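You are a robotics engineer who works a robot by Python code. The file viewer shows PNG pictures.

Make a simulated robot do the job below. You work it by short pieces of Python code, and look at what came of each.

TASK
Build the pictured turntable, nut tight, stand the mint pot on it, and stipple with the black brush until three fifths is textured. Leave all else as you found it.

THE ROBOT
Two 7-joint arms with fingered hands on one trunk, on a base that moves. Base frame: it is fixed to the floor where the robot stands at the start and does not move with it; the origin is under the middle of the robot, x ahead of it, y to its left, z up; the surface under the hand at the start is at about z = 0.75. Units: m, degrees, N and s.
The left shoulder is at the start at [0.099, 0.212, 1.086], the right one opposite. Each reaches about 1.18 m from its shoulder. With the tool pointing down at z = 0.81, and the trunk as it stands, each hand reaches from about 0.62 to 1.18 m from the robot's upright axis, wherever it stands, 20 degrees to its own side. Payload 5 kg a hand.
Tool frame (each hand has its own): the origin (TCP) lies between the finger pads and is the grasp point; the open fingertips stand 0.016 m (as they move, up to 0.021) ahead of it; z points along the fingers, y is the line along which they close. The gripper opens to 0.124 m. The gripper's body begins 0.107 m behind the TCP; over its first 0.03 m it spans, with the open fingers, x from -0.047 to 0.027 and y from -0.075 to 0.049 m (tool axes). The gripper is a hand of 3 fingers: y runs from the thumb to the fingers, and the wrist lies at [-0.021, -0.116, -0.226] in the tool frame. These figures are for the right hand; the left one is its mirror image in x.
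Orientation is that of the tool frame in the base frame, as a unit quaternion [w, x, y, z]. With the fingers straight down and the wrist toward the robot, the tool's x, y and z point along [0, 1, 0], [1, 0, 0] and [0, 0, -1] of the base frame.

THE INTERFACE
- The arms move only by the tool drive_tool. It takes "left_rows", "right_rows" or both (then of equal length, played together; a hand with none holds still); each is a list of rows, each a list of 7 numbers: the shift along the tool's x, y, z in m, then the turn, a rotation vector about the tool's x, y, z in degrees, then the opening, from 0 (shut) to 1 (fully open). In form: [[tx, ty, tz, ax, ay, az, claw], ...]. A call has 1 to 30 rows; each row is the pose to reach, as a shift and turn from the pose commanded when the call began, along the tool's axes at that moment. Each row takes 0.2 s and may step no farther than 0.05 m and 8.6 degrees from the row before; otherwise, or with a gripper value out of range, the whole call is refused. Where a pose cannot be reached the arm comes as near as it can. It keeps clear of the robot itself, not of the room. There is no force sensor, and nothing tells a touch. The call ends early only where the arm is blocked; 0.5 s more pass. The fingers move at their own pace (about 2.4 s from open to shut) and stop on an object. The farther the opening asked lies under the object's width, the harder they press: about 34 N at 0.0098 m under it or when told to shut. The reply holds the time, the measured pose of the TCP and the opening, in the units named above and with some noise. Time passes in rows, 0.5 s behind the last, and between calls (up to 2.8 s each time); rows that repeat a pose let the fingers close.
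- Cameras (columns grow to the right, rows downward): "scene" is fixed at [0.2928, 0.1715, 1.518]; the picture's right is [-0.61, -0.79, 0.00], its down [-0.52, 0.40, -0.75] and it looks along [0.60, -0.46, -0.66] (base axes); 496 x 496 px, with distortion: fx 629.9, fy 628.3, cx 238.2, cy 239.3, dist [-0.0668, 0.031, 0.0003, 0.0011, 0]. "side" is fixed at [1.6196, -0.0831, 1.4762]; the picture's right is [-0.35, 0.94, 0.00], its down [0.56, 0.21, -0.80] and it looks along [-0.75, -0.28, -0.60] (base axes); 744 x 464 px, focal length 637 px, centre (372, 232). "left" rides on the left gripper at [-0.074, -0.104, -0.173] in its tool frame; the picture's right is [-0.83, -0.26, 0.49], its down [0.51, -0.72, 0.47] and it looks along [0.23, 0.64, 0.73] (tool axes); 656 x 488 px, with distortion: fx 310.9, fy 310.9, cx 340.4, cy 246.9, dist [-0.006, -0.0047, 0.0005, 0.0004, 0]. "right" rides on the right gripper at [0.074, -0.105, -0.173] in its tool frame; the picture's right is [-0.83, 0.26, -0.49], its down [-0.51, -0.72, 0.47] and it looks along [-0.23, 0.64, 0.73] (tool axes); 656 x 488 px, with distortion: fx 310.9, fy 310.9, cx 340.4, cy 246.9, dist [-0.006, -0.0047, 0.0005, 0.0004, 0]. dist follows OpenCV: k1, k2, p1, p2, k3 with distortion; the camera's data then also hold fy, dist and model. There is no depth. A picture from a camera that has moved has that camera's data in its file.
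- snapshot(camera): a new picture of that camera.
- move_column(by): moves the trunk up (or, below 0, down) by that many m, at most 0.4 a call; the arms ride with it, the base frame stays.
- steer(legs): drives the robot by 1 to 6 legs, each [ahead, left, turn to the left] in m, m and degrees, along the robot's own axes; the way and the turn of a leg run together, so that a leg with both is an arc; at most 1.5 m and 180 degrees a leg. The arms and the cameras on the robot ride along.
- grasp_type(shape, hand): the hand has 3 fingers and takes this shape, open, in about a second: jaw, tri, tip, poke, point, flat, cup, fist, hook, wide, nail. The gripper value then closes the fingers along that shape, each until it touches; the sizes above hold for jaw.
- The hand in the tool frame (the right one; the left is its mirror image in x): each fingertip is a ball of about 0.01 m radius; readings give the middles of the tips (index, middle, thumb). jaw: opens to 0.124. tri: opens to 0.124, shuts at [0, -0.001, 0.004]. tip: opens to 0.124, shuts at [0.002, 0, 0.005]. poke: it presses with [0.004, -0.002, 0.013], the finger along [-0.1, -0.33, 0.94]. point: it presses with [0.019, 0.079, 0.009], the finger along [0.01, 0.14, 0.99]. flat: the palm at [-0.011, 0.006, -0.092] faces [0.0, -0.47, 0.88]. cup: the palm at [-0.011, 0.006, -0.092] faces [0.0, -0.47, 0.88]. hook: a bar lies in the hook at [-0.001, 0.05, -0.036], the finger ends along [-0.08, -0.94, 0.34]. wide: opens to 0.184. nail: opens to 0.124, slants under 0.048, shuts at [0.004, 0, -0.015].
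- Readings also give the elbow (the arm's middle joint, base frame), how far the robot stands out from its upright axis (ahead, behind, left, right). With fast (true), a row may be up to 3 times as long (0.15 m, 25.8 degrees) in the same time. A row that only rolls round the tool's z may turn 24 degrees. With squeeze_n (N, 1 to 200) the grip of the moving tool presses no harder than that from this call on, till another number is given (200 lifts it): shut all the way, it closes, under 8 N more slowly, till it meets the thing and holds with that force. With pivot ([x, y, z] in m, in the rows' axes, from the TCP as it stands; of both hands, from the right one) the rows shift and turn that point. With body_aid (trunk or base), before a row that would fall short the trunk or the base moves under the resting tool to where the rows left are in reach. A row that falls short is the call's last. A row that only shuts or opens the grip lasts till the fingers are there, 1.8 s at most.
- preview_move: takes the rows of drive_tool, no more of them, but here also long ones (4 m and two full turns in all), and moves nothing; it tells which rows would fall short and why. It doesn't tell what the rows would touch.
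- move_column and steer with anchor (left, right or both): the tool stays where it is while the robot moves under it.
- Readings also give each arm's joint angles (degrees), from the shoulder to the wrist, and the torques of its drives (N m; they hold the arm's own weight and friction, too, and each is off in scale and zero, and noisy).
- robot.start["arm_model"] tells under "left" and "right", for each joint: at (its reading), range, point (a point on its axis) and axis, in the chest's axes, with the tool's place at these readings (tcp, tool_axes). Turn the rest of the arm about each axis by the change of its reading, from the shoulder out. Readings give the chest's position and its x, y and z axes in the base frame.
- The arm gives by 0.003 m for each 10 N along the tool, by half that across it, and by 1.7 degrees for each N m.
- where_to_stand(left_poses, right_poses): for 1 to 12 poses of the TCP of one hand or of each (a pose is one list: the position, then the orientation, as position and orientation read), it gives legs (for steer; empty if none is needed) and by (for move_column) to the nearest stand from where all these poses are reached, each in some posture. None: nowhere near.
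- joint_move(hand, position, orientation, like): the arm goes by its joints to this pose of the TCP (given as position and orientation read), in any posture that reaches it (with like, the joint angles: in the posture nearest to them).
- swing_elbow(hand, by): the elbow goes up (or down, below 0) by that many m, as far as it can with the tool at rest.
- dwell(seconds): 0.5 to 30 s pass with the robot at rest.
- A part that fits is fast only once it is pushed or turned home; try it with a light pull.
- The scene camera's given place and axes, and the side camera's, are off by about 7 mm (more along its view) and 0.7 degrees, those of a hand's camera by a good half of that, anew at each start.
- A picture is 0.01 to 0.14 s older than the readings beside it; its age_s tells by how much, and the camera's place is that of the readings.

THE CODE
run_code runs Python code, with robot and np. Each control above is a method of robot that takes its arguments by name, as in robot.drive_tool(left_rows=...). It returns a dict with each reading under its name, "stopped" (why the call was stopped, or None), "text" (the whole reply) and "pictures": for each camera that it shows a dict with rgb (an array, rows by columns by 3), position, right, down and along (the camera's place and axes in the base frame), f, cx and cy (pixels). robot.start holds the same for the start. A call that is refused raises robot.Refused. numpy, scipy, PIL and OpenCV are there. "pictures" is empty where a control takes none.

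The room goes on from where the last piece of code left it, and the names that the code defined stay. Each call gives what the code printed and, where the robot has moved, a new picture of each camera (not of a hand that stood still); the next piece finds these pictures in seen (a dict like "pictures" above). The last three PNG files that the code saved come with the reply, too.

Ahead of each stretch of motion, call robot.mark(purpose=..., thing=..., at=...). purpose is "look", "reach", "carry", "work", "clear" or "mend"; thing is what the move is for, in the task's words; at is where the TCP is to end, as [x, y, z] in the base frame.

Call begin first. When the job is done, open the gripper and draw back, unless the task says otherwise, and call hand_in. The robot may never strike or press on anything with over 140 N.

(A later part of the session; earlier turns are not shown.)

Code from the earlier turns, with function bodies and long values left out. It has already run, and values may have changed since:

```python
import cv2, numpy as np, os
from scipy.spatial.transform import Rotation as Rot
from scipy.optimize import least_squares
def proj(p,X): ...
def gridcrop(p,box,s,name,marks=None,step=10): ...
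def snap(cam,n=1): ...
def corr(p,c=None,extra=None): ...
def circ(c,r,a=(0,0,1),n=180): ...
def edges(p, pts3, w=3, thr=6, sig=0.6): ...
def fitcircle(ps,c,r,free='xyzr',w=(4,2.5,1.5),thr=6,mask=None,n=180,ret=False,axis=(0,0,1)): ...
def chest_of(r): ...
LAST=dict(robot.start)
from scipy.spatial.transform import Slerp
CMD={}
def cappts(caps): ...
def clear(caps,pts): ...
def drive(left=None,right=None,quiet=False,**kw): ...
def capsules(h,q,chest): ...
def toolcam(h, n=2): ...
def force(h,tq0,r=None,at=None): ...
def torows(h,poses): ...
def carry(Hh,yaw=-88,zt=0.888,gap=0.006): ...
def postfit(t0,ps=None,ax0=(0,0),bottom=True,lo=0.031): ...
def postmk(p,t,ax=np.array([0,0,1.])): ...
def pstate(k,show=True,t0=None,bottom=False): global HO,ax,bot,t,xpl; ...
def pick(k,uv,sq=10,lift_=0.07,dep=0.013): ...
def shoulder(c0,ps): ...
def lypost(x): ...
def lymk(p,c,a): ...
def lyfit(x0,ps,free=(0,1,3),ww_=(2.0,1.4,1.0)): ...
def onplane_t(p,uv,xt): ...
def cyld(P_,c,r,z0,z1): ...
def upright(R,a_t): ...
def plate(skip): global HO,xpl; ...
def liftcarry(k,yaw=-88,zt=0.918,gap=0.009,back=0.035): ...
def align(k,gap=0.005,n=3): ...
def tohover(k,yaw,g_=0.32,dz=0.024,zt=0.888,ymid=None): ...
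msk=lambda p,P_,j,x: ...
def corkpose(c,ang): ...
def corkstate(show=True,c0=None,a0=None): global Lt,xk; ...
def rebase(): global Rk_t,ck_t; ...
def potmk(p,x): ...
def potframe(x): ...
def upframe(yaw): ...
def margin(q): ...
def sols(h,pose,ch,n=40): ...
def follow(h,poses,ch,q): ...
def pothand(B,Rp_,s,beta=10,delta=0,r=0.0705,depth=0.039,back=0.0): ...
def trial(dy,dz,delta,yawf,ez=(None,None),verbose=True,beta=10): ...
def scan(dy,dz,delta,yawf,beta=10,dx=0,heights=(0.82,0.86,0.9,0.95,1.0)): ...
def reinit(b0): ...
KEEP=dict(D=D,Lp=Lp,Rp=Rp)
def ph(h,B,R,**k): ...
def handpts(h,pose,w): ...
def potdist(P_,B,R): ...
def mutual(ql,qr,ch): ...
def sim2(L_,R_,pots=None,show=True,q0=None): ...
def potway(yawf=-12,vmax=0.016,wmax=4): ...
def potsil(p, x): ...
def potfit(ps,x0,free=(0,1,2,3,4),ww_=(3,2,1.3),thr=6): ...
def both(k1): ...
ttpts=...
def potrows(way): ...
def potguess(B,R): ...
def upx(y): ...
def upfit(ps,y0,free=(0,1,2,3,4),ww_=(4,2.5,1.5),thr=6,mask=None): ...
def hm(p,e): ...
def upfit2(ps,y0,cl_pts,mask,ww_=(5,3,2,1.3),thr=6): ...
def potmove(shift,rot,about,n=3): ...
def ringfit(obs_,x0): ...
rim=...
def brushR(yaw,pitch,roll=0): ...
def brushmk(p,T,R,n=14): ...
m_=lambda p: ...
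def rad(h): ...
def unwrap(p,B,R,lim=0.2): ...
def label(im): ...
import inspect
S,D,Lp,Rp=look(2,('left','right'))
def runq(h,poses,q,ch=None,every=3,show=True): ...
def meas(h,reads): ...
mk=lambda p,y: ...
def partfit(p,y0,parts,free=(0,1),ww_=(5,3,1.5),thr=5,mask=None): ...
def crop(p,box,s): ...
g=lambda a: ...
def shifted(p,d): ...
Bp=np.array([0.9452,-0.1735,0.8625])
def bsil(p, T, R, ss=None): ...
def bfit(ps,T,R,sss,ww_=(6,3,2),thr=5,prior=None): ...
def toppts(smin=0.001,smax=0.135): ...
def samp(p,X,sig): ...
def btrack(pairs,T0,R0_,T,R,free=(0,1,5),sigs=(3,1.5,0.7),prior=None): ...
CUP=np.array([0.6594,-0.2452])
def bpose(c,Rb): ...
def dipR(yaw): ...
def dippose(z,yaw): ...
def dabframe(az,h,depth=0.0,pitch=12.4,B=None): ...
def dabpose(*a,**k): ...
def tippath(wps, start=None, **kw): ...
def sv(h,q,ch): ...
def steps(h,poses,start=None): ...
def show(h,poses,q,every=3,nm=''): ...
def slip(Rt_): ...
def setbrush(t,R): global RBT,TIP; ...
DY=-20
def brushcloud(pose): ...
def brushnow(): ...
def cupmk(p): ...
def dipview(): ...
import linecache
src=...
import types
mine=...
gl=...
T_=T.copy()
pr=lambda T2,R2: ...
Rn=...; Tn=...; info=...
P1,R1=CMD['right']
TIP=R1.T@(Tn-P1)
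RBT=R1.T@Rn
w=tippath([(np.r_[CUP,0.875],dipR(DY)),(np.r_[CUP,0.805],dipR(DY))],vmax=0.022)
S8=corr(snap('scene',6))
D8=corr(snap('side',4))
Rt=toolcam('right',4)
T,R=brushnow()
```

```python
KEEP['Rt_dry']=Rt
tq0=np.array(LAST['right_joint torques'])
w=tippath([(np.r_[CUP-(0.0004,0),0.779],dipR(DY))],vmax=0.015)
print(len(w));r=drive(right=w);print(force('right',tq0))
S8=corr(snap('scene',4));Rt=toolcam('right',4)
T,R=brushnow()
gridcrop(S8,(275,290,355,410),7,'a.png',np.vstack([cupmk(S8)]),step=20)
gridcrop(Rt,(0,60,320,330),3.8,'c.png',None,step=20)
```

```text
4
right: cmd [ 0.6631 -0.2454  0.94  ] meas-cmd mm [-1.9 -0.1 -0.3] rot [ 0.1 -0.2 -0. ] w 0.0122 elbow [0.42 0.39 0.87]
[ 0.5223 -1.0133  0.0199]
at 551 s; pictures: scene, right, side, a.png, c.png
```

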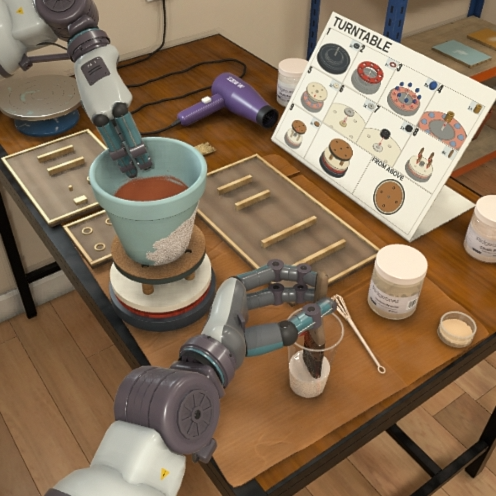

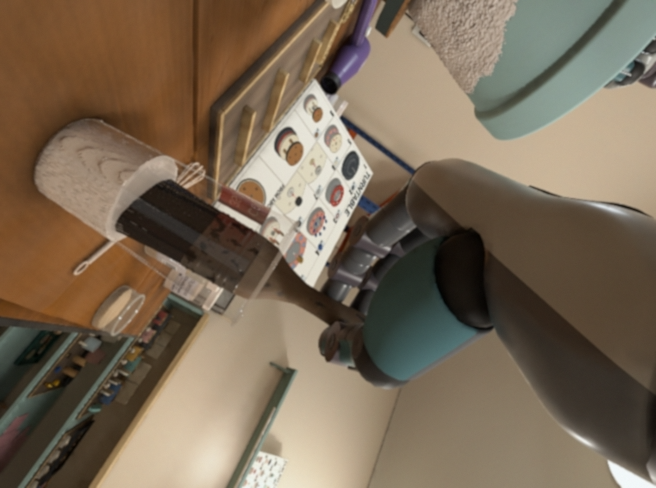

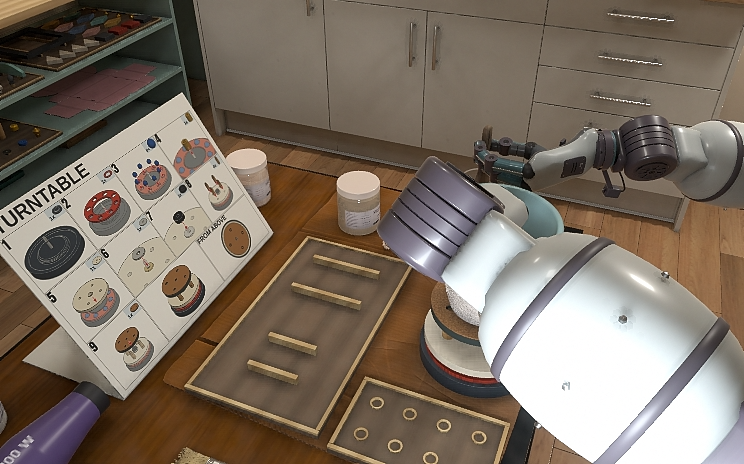

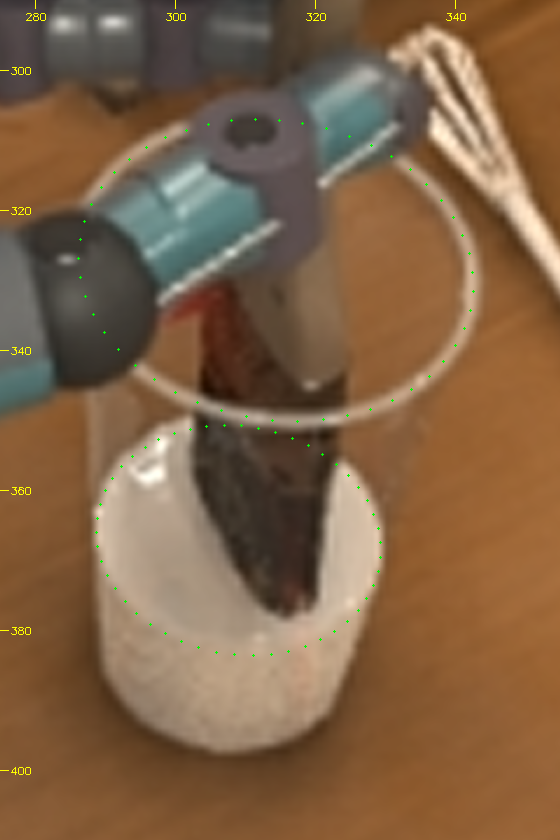

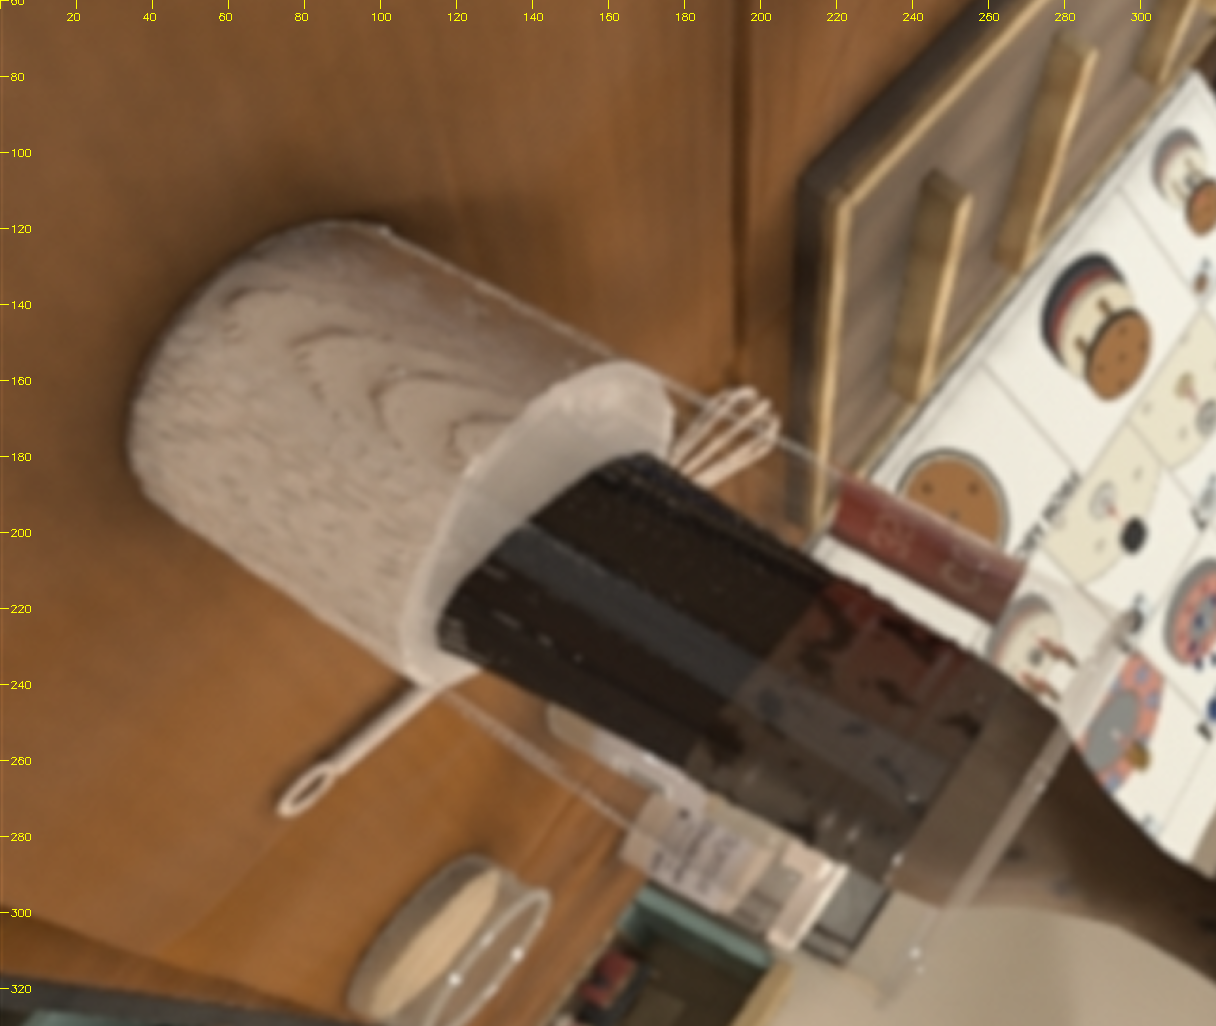

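```python
cupall=np.vstack([circ((CUP[0],CUP[1],z),0.0375-(0.8774-z)*0.1,n=30) for z in np.arange(0.76,0.88,0.0195)])
def checkpath(w,B=None,q0=None):
    B=Bp if B is None else B;ch=chest_of(LAST);Q=show('right',w,np.array(LAST['right_joint angles']) if q0 is None else q0,every=0);o=[]
    ql=np.array(LAST['left_joint angles'])
    for p,q in zip(w,Q):
        C=brushcloud(p);caps=capsules('right',q,ch);A_,ra=cappts(caps)
        o.append([np.linalg.norm(C[:,None]-cupall[None],axis=2).min(),potdist(C,B,np.eye(3)).min(),np.linalg.norm(C[:,None]-ttpts[None],axis=2).min(),clear(caps,cupall),(potdist(A_,B,np.eye(3))-ra).min(),clear(caps,ttpts),mutual(ql,q,ch)])
    o=np.array(o);print('brush: cup pot turntable | hand: cup pot turntable | other arm');print(o.min(0).round(3),o.argmin(0),'steps',steps('right',w));return o,Q
def outpath(az,h,depth=-0.014,B=None):
    c1,Rb1=dabframe(az,h,depth,B=B);c2,_=dabframe(az,h,depth-0.03,B=B);sl=Slerp([0,1],Rot.from_matrix([dipR(DY),Rb1]))
    return tippath([(np.r_[CUP,0.84],dipR(DY)),(np.r_[CUP,0.893],dipR(DY)),(np.r_[CUP,0.915]*0.85+0.15*c2,sl(0.12).as_matrix()),(c2,sl(0.93).as_matrix()),(c1,Rb1)],vmax=0.035,wmax=7.5)
w=outpath(160,0.082);o,Q=checkpath(w);print(o[:,0].round(3));print([np.round(p[0]+p[1]@TIP,3).tolist() for p in w[:9]])
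print(robot.preview_move(right_rows=torows('right',w))['text'][:40])
```

```text
n 19 sv min 0.129 dqmax 7 margin 9 cam 0.46 table 0.092 end [ 16. -14.  -8.  95.  20.  50. -34.] [0.74 0.55 0.82]
brush: cup pot turntable | hand: cup pot turntable | other arm
[0.004 0.013 0.056 0.055 0.102 0.126 0.2  ] [ 0 18 17  0  2 18  1] steps [0.034 7.185]
[0.004 0.009 0.01  0.02  0.035 0.036 0.035 0.039 0.048 0.06  0.074 0.087 0.099 0.108 0.115 0.122 0.129 0.127 0.125]
[[0.659, -0.245, 0.793], [0.659, -0.245, 0.826], [0.659, -0.245, 0.86], [0.659, -0.245, 0.893], [0.673, -0.237, 0.912], [0.691, -0.226, 0.919], [0.705, -0.216, 0.922], [0.717, -0.206, 0.924], [0.729, -0.195, 0.925]]
every row is in reach
right fingertips a
at 551 s; pictures: scene, side
```

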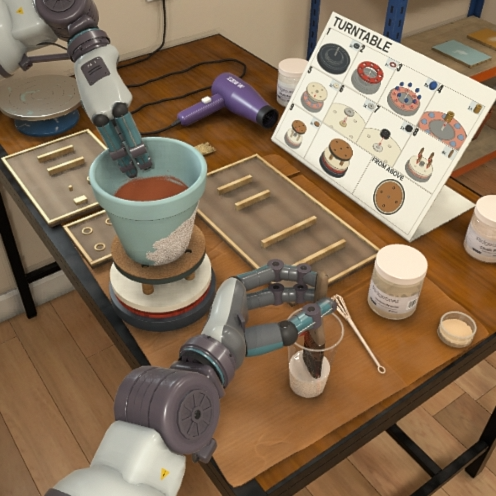

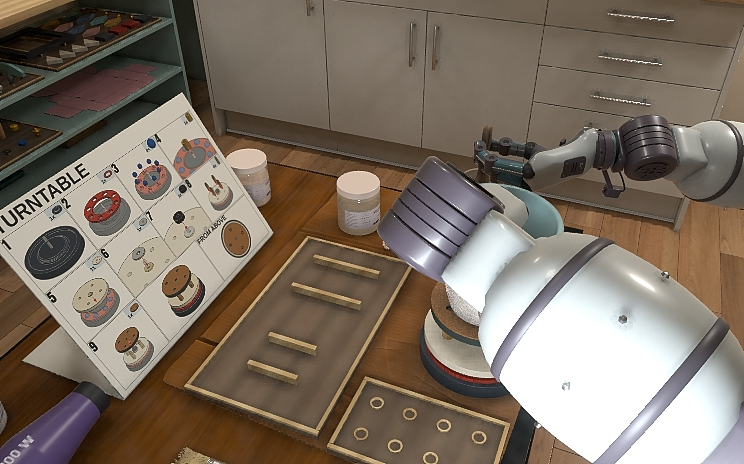

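```python
robot.mark(purpose='carry',thing='black brush, loaded, to the mint pot',at=[float(x) for x in dabpose(160,0.082,-0.014)[0]])
up=[bpose(np.r_[CUP-(0.0004,0),z],dipR(DY))+(0.0,) for z in (0.785,0.795,0.812,0.84,0.872,0.893)]
r=drive(right=up)
S8=corr(snap('scene',4));Rt=toolcam('right',4)
gridcrop(S8,(275,270,355,410),7,'a.png',np.vstack([cupmk(S8)]),step=20)
gridcrop(Rt,(0,60,320,330),3.8,'c.png',None,step=20)
```

```text
right: cmd [ 0.6631 -0.2454  1.054 ] meas-cmd mm [0.1 0.9 0.6] rot [ 0.1 -0.2  0. ] w 0.0122 elbow [0.4  0.34 0.91]
at 553 s; pictures: scene, right, side, a.png, c.png
```

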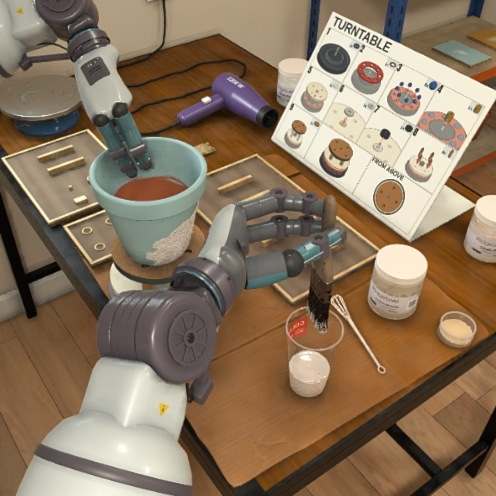

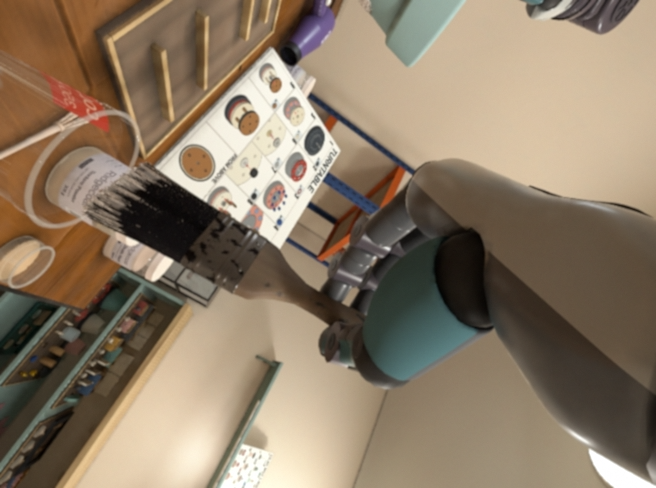

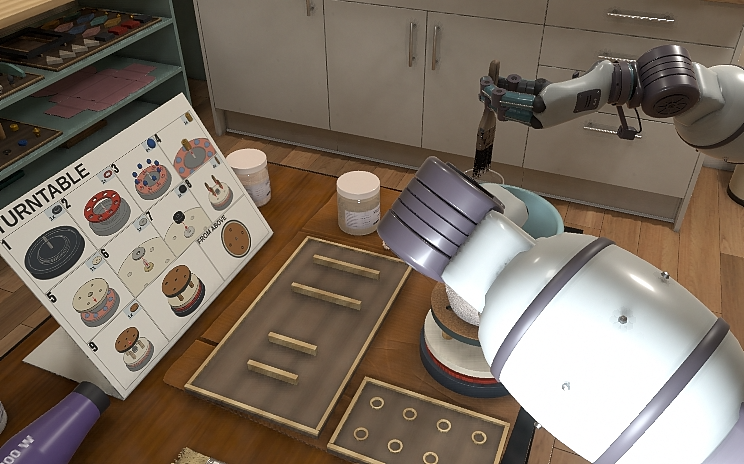

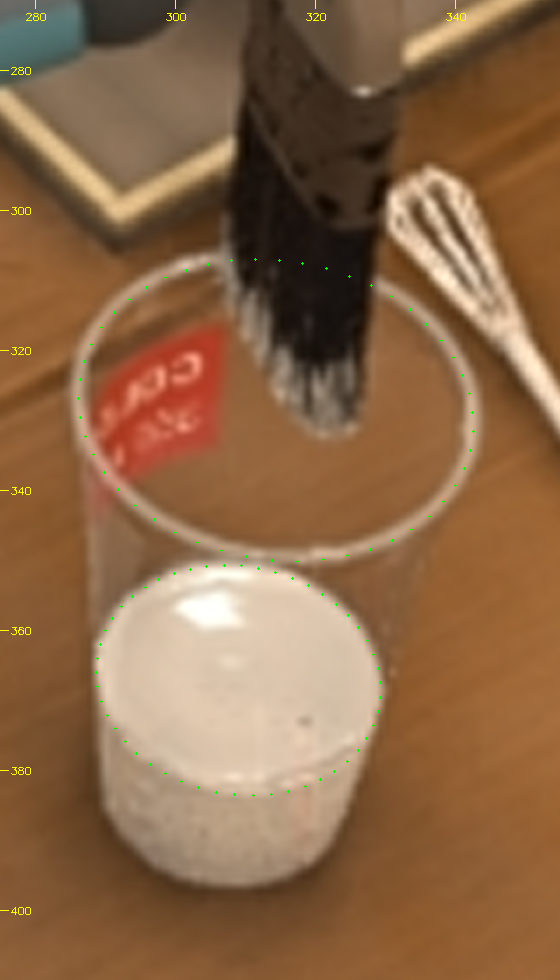

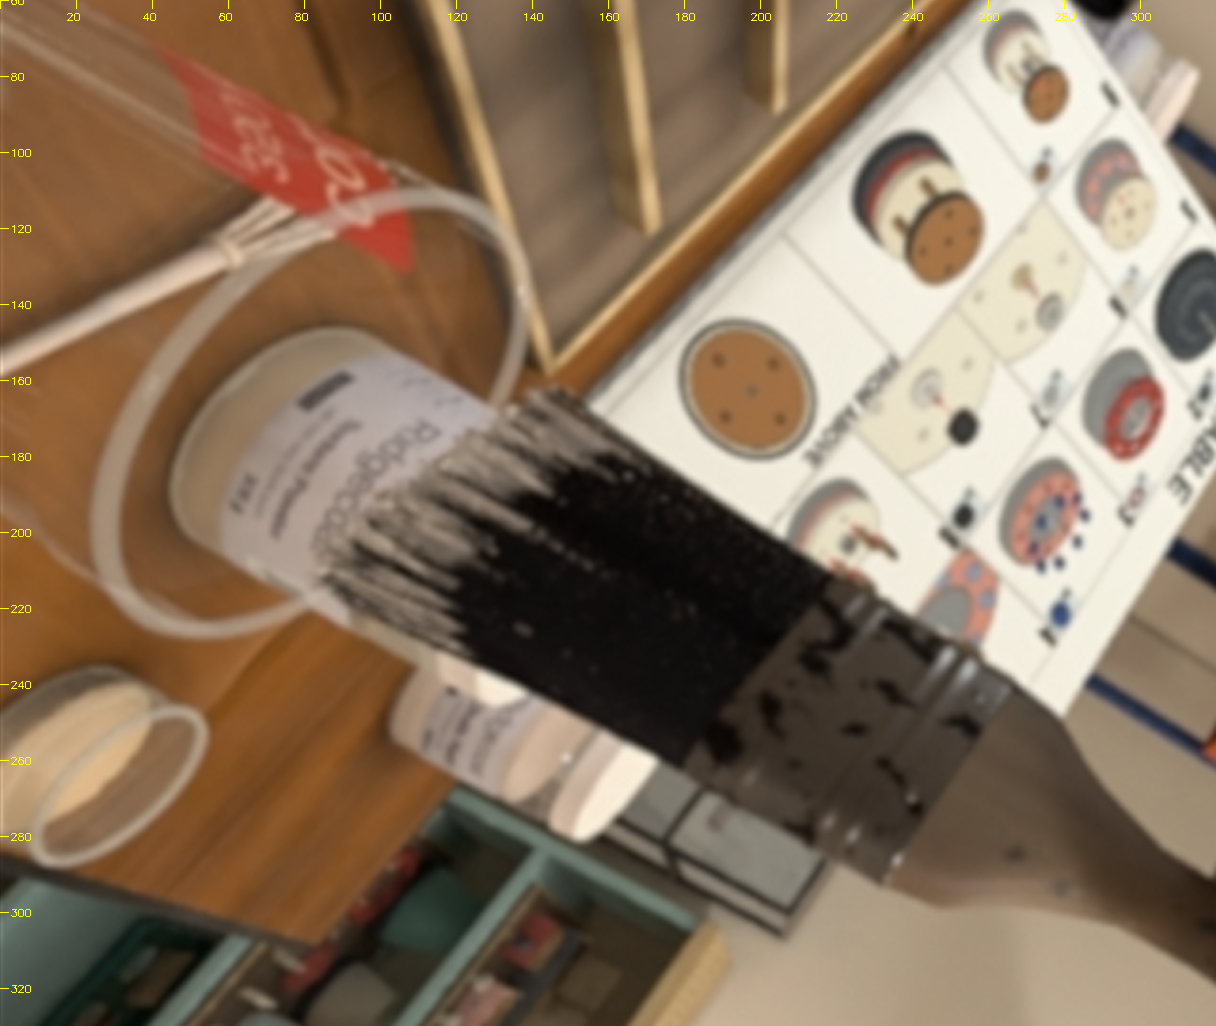

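```python
KEEP['Rt_wet']=Rt
def topot(az,h,depth=-0.014,B=None,start=None):
    c1,Rb1=dabframe(az,h,depth,B=B);c2,_=dabframe(az,h,depth-0.03,B=B);sl=Slerp([0,1],Rot.from_matrix([dipR(DY),Rb1]))
    return tippath([(np.r_[CUP,0.915]*0.85+0.15*c2,sl(0.12).as_matrix()),(c2,sl(0.93).as_matrix()),(c1,Rb1)],vmax=0.035,wmax=7.5,start=start)
w=topot(160,0.082);o,Q=checkpath(w)
r=drive(right=w);print(r['right_joint angles'],r['right_fingertips'])
def dabview(B=None,sc=True):
    global S8,Rt,Lp
    B=Bp if B is None else B
    S8=corr(snap('scene',4));Rt=toolcam('right',4);T,R=brushnow();yb=np.r_[B,0,0]
    sil=lambda p:np.vstack([proj(p,c_) for c_ in potsil(p,upx(yb))])
    gridcrop(S8,(80,130,280,330),5,'a.png',np.vstack([brushmk(S8,T,R),sil(S8)]) if sc else None,step=20)
    gridcrop(Rt,(0,0,320,330),3.4,'c.png',np.vstack([brushmk(Rt,T,R),sil(Rt)]) if sc else None,step=20)
dabview()
```

```text
n 16 sv min 0.132 dqmax 6 margin 10 cam 0.46 table 0.092 end [ 16. -13.  -8.  95.  21.  50. -35.] [0.73 0.55 0.82]
brush: cup pot turntable | hand: cup pot turntable | other arm
[0.025 0.013 0.056 0.11  0.114 0.126 0.212] [ 0 15 14 15  0 15  0] steps [0.028 6.992]
right: cmd [ 0.7198 -0.0902  0.9107] meas-cmd mm [-0.2  1.3 -2.3] rot [ 0.1 -0.   0. ] w 0.0115 elbow [0.65 0.54 0.8 ]
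[19.2, -2.1, -19.4, 94.6, 39.6, 56.6, -48.2] [[0.0123, 0.0126, 0.0035], [-0.0125, 0.0145, 0.0046], [-0.002, -0.0196, 0.0043]]
at 557 s; pictures: scene, right, side, a.png, c.png
```

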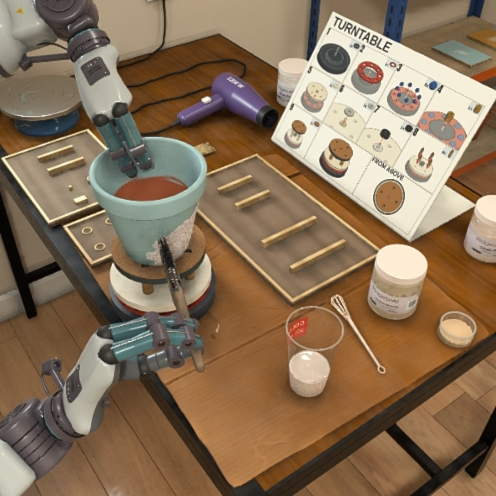

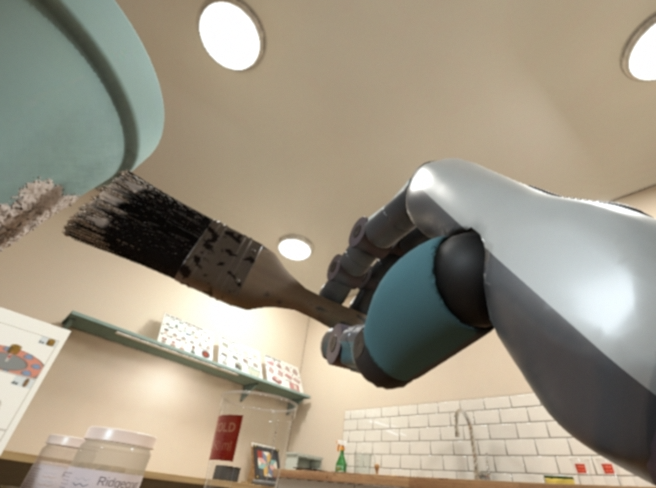

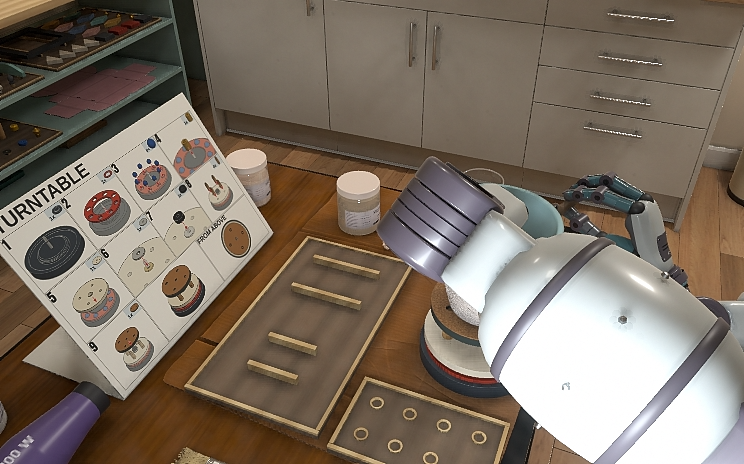

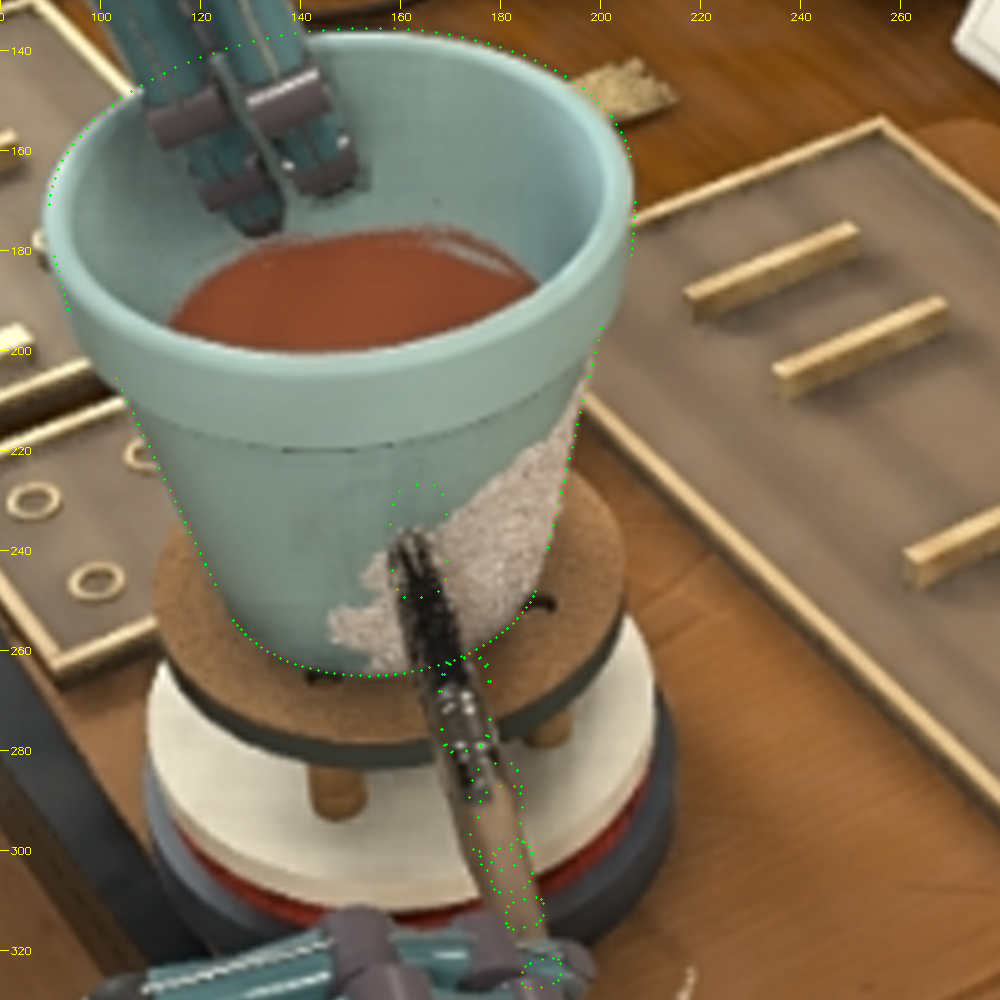

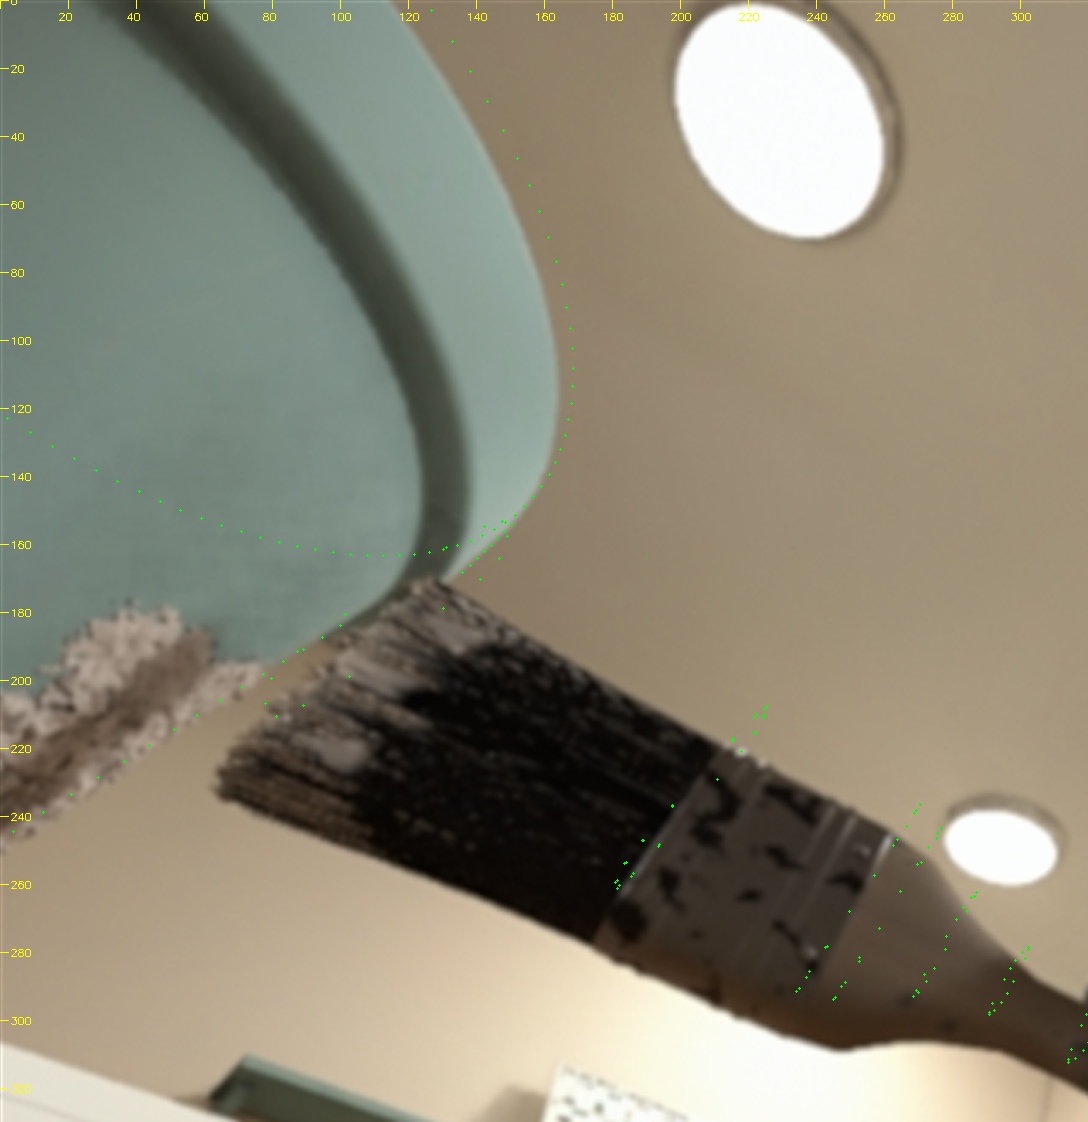

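```python
P1,R1=CMD['right']
def fitbrush(Rt,S8,t0,Rt0,useS=True):
    P1,R1=CMD['right'];T=P1+R1@t0;R=R1@Rt0
    pr=lambda T2,R2:np.r_[(R1.T@(T2-R2[:,0]*0.1615-P1)-np.array([0,-0.004,0.003]))*[3000,300,600]]
    ps=[Rt]+([S8] if useS else []);ss=[np.linspace(0.02,0.14,50),np.linspace(0.02,0.13,30)]
    T,R,info=bfit(ps,T,R,ss,ww_=(6,3,2),prior=pr)
    return R1.T@(T-P1),R1.T@R,info
Rz=Rot.from_euler('z',-5.5,degrees=True).as_matrix();h0=TIP-RBT[:,0]*0.162
t_,R_,info=fitbrush(Rt,S8,h0+Rz@(TIP-h0),Rz@RBT);print(t_,R_.round(3),info,'handle',t_-R_[:,0]*0.1615)
T,R=P1+R1@t_,R1@R_
def wallco(X,B=None):
    B=Bp if B is None else B;L=np.atleast_2d(X)-B;r_=np.hypot(L[:,0],L[:,1]);k=(0.0761-0.0505)/0.116
    d=(r_-0.0505-k*L[:,2])/np.hypot(1,k);return np.c_[np.degrees(np.arctan2(L[:,1],L[:,0])),1000*(L[:,2]+d*k/np.hypot(1,k)),1000*d]
print('az, h, gap of the tip: low corner, middle, top corner\n',wallco(T+np.outer([-0.025,0,0.025],R[:,1])).round(1))
gridcrop(S8,(120,200,220,330),8,'a.png',brushmk(S8,T,R,n=20),step=20)
col=np.vstack([proj(Rt,circ(Bp+(0,0,h_),r_,n=180)) for h_,r_ in((0.116,0.0761),(0.116,0.081),(0.145,0.0831))])
gridcrop(Rt,(0,60,320,330),3.8,'c.png',np.vstack([brushmk(Rt,T,R,n=20),col]),step=20)
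```

```text
[ 0.1572 -0.0131  0.0005] [[ 0.999  0.04  -0.008]
 [-0.04   0.992 -0.124]
 [ 0.003  0.124  0.992]] (139, np.float64(0.52)) handle [-0.0041 -0.0065  0.0001]
az, h, gap of the tip: low corner, middle, top corner
 [[158.1  41.6  20.8]
 [159.5  65.9  18.6]
 [160.8  90.1  16.4]]
at 557 s; pictures: a.png, c.png
```

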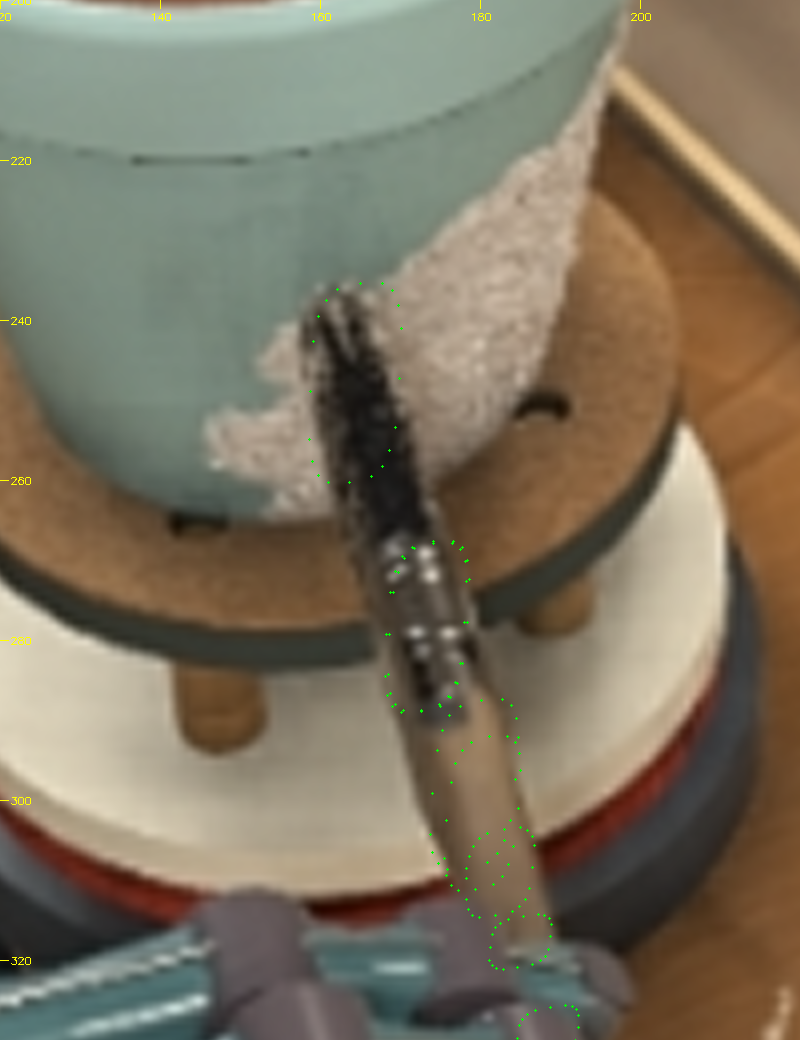

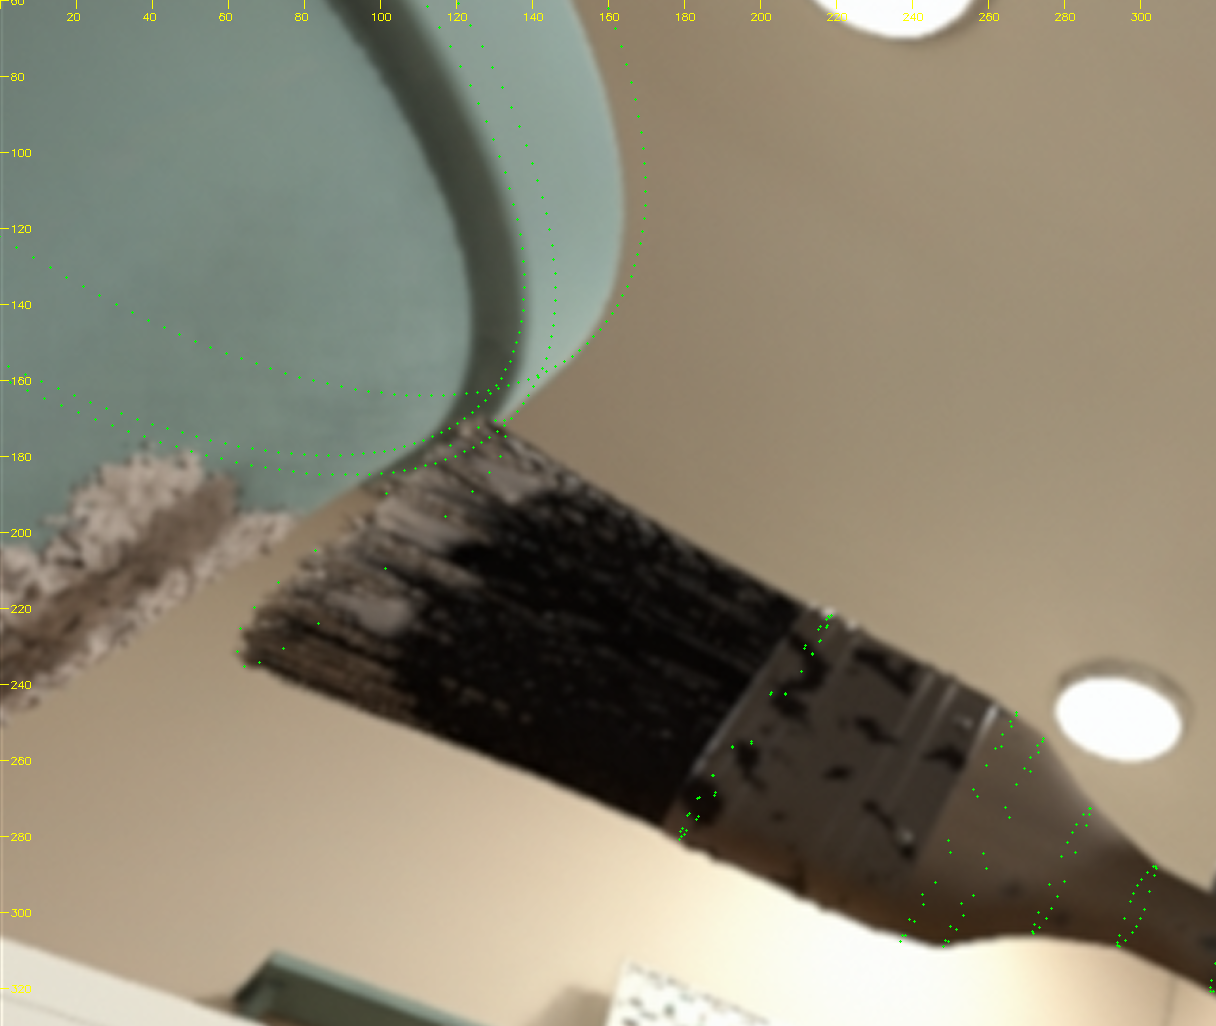

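```python
# collar's lower edge in the scene picture
im=S8['rgb'].astype(float).mean(2);pts=[]
for x in range(112,186,3):
    col_=im[205:226,x-1:x+2].mean(1);d=np.diff(col_);j=np.argmin(d);pts.append((x,205+j+0.5))
pts=np.array(pts)
for r_ in (0.080,0.081,0.082):
    f=lambda h_:np.array([np.linalg.norm(proj(S8,circ(Bp+(0,0,h_[0]),r_,n=1440))-u,axis=1).min() for u in pts])
    s=least_squares(f,[0.112],loss='cauchy',f_scale=0.4,x_scale=1e-3,diff_step=1e-3);print(r_,s.x,np.median(s.fun))
# in the hand picture: junction, collar's outer lower edge, rim
def handpot(Rt,B,hc,free=(0,1,2),show_=False):
    d=np.zeros(3)
    for ww in (8,4,2):
        C=[]
        for h_,r_ in((hc,rad(np.array(hc))),(hc,0.081),(0.1425,0.0831)):
            c_=circ(B+d+(0,0,h_),float(r_),n=240);n_=(c_-B-d)*[1,1,0];m=((Rt['position']-c_)*n_).sum(1)>0.002;u=proj(Rt,c_);m&=(u[:,1]>3)&(u[:,1]<150)&(u[:,0]>3);C.append(c_[m])
        g_=[c_ for c_ in potsil(Rt,upx(np.r_[B+d,0,0]))[:2] if (proj(Rt,c_)[:,1]>100).all()];C+=[c_[(proj(Rt,c_)[:,0]>3)&(proj(Rt,c_)[:,0]<90)] for c_ in g_]
        C=[c_ for c_ in C if len(c_)>3];E=[edges(Rt,c_,ww,4) for c_ in C]
        f=lambda v:np.concatenate([((proj(Rt,c_+v)-e)*n).sum(1)[ok] for c_,(e,n,ok) in zip(C,E)])
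        s=least_squares(f,np.zeros(3),loss='soft_l1',f_scale=0.5,x_scale=1e-3);C=[c_+s.x for c_ in C];d+=s.x
    return d,len(s.fun),np.median(np.abs(s.fun)).round(2),C
for hc in (0.110,0.112,0.114):
    d,n,m,C=handpot(Rt,Bp+(0.001,0,-0.002),hc);print(hc,((d+(0.001,0,-0.002))*1000).round(1),n,m)
d,n,m,C=handpot(Rt,Bp+(0.001,0,-0.002),0.112)
gridcrop(Rt,(0,0,220,260),4.5,'c.png',np.vstack([proj(Rt,c_) for c_ in C]),step=20)
```

```text
0.08 [0.1142] 0.241243080648661
0.081 [0.1151] 0.22228756011538642
0.082 [0.1159] 0.23674208981409275
0.11 [ 1.3 -9.8  6.7] 79 0.25
0.112 [ 1.2 -3.1 -1. ] 91 0.33
0.114 [  2.6 -23.9  24. ] 87 0.6
at 557 s; pictures: c.png
```

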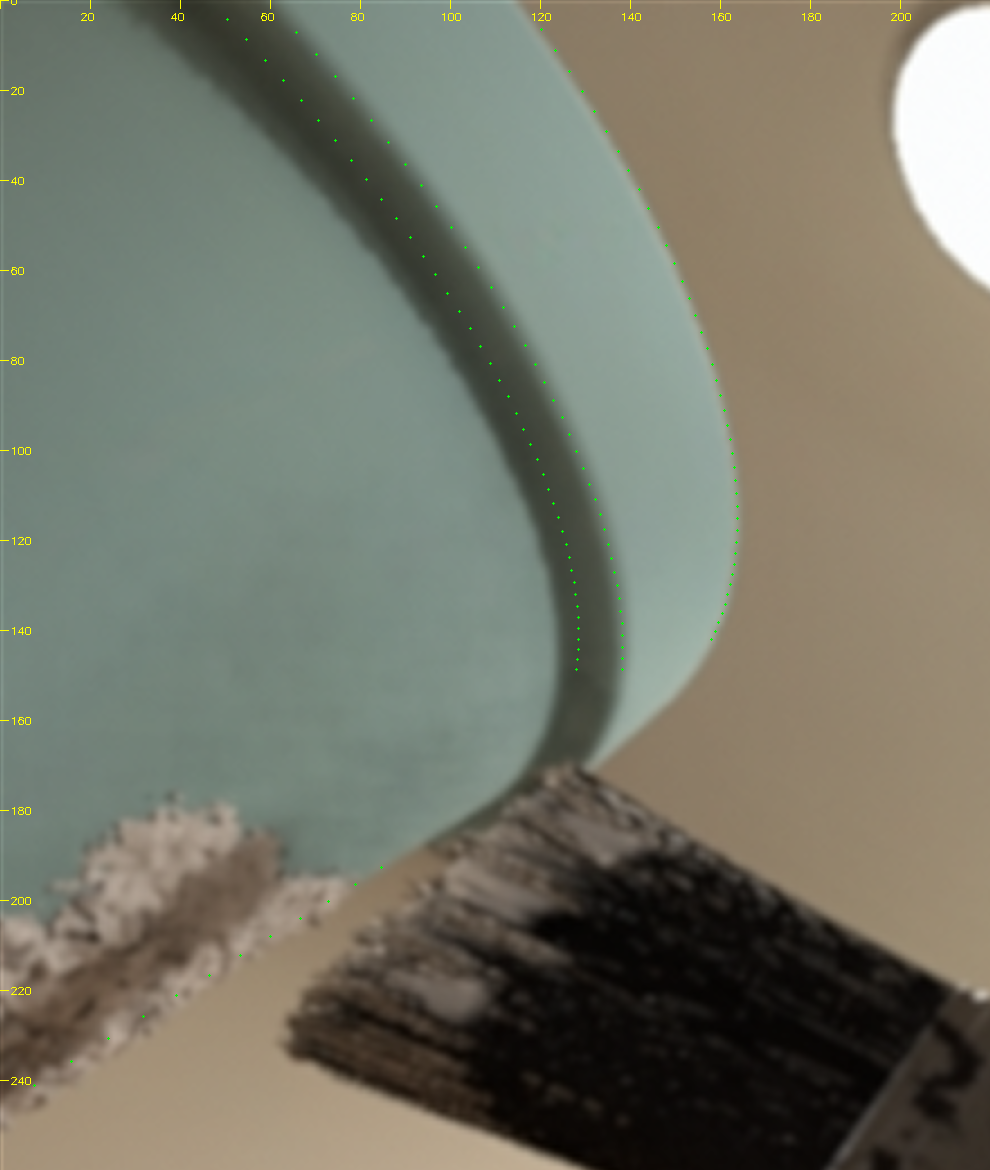

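```python
def fitbrush(Rt,S8,t0,Rt0,useS=True,h0=(0,-0.004,0.003)):
    P1,R1=CMD['right'];T=P1+R1@t0;R=R1@Rt0
    pr=lambda T2,R2:np.repeat((R1.T@(T2-R2[:,0]*0.1615-P1)-np.array(h0))*[2000,100,300],[60,10,10])
    ps=[Rt]+([S8] if useS else []);ss=[np.linspace(0.02,0.14,50),np.linspace(0.035,0.13,30)]
    T,R,info=bfit(ps,T,R,ss,ww_=(6,3,2),prior=pr)
    return R1.T@(T-P1),R1.T@R,info
t_,R_,info=fitbrush(Rt,S8,t_+(0.004,0,0),R_);print(t_,R_.round(3),info,'handle',t_-R_[:,0]*0.1615)
T,R=P1+R1@t_,R1@R_
print(wallco(T+np.outer([-0.025,0,0.025],R[:,1])).round(1))
gridcrop(S8,(120,200,220,330),8,'a.png',brushmk(S8,T,R,n=20),step=20)
gridcrop(Rt,(0,60,320,330),3.8,'c.png',np.vstack([brushmk(Rt,T,R,n=20)]),step=20)
```

```text
[ 0.1613 -0.0141 -0.0003] [[ 0.999  0.051  0.003]
 [-0.05   0.991 -0.128]
 [-0.009  0.127  0.992]] (208, np.float64(0.2)) handle [ 0.     -0.006   0.0012]
[[157.3  40.4  17.1]
 [158.9  64.6  14.6]
 [160.4  88.8  12.1]]
at 557 s; pictures: a.png, c.png
```

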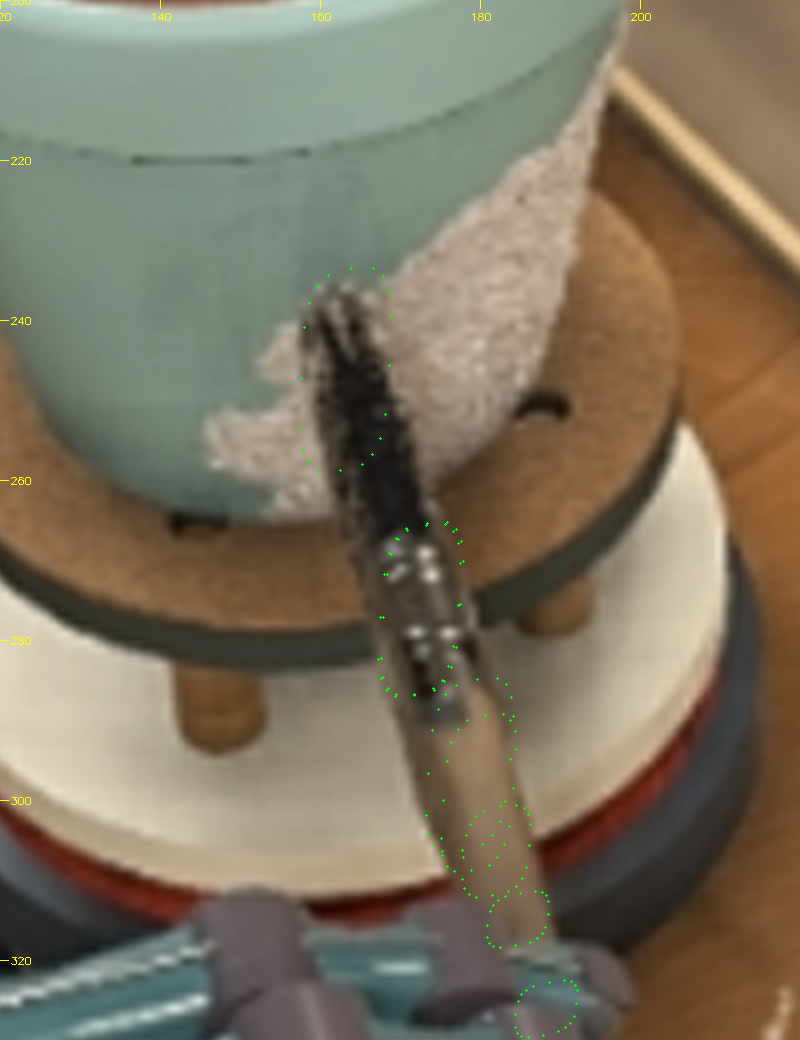

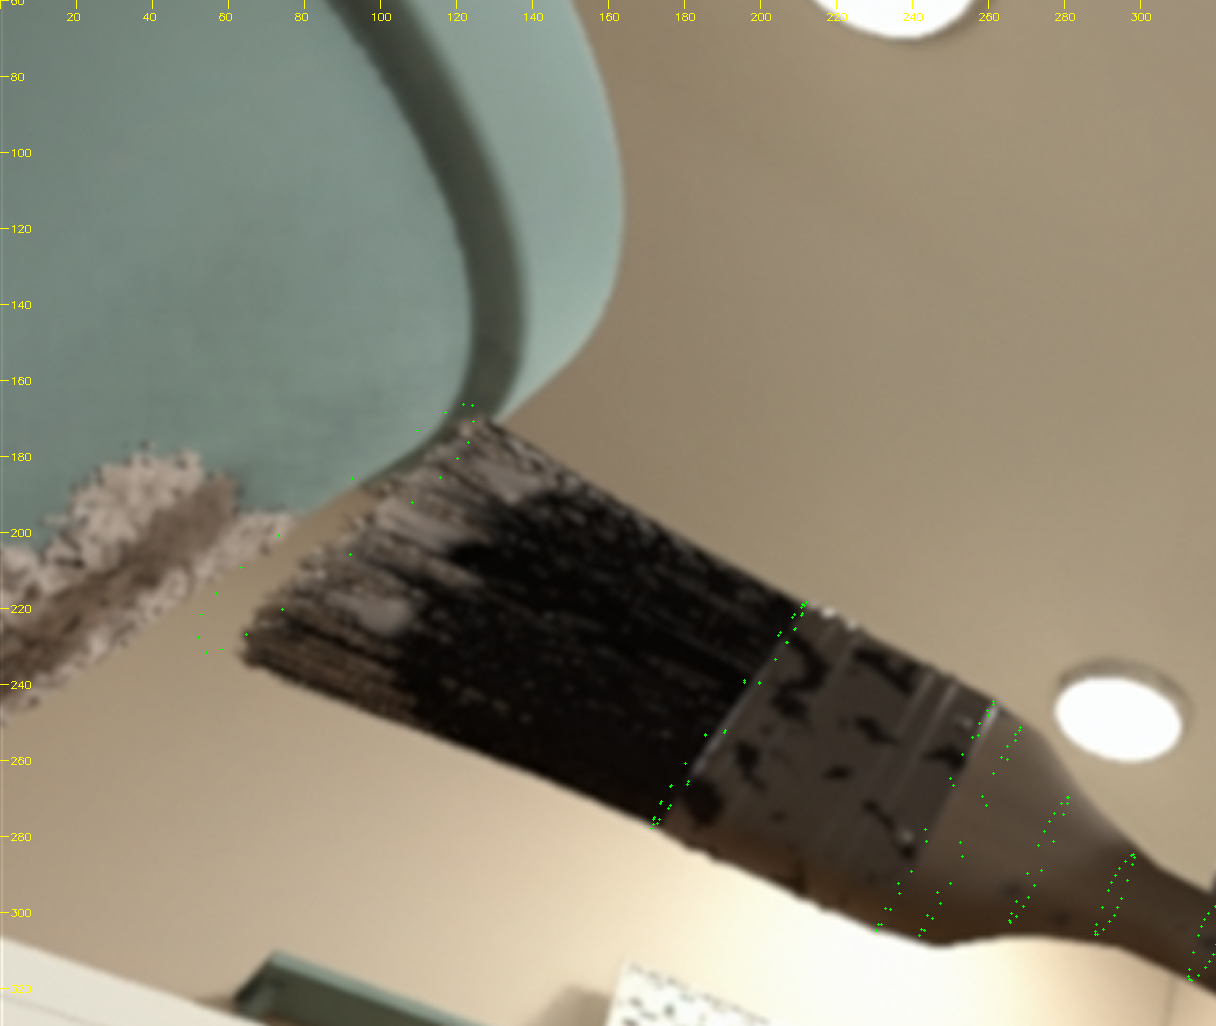

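```python
DIPB=(TIP.copy(),RBT.copy())
DABB=(t_-R_[:,0]*0.0025,R_@Rot.from_euler('x',-2,degrees=True).as_matrix())
TIP,RBT=DABB
Bp=np.array([0.9460,-0.1738,0.8620])
KEEP['S_pre']=S8;KEEP['Rt_level']=Rt
robot.mark(purpose='work',thing='stipple the mint pot',at=[float(x) for x in dabpose(160,0.080,0.003)[0]])
tqL=np.array(LAST['left_joint torques'])
w=tippath([dabframe(160,0.080,-0.009)],n=3,ease=False)+[dabpose(160,0.080,d)+(0.0,) for d in (-0.003,0.003)]
print(steps('right',w))
r=drive(right=w);print(force('left',tqL),r['right_fingertips'])
dabview(sc=False)
gridcrop(S8,(120,200,220,330),8,'a.png',None,step=20)
T,R=brushnow();gridcrop(Rt,(0,60,320,330),3.8,'c.png',np.vstack([brushmk(Rt,T+R[:,0]*0.0025,R,n=20)]),step=20)
```

```text
[0.006 2.097]
right: cmd [ 0.7379 -0.0962  0.9141] meas-cmd mm [-1.4 -0.2 -0.3] rot [-0.1 -0.2 -0.1] w 0.012 elbow [0.63 0.5  0.8 ]
[-2.4807 -0.0837 -0.131 ] [[0.0117, 0.011, 0.0042], [-0.0132, 0.0127, 0.0043], [-0.0008, -0.0167, 0.0028]]
at 559 s; pictures: scene, right, side, a.png, c.png
```

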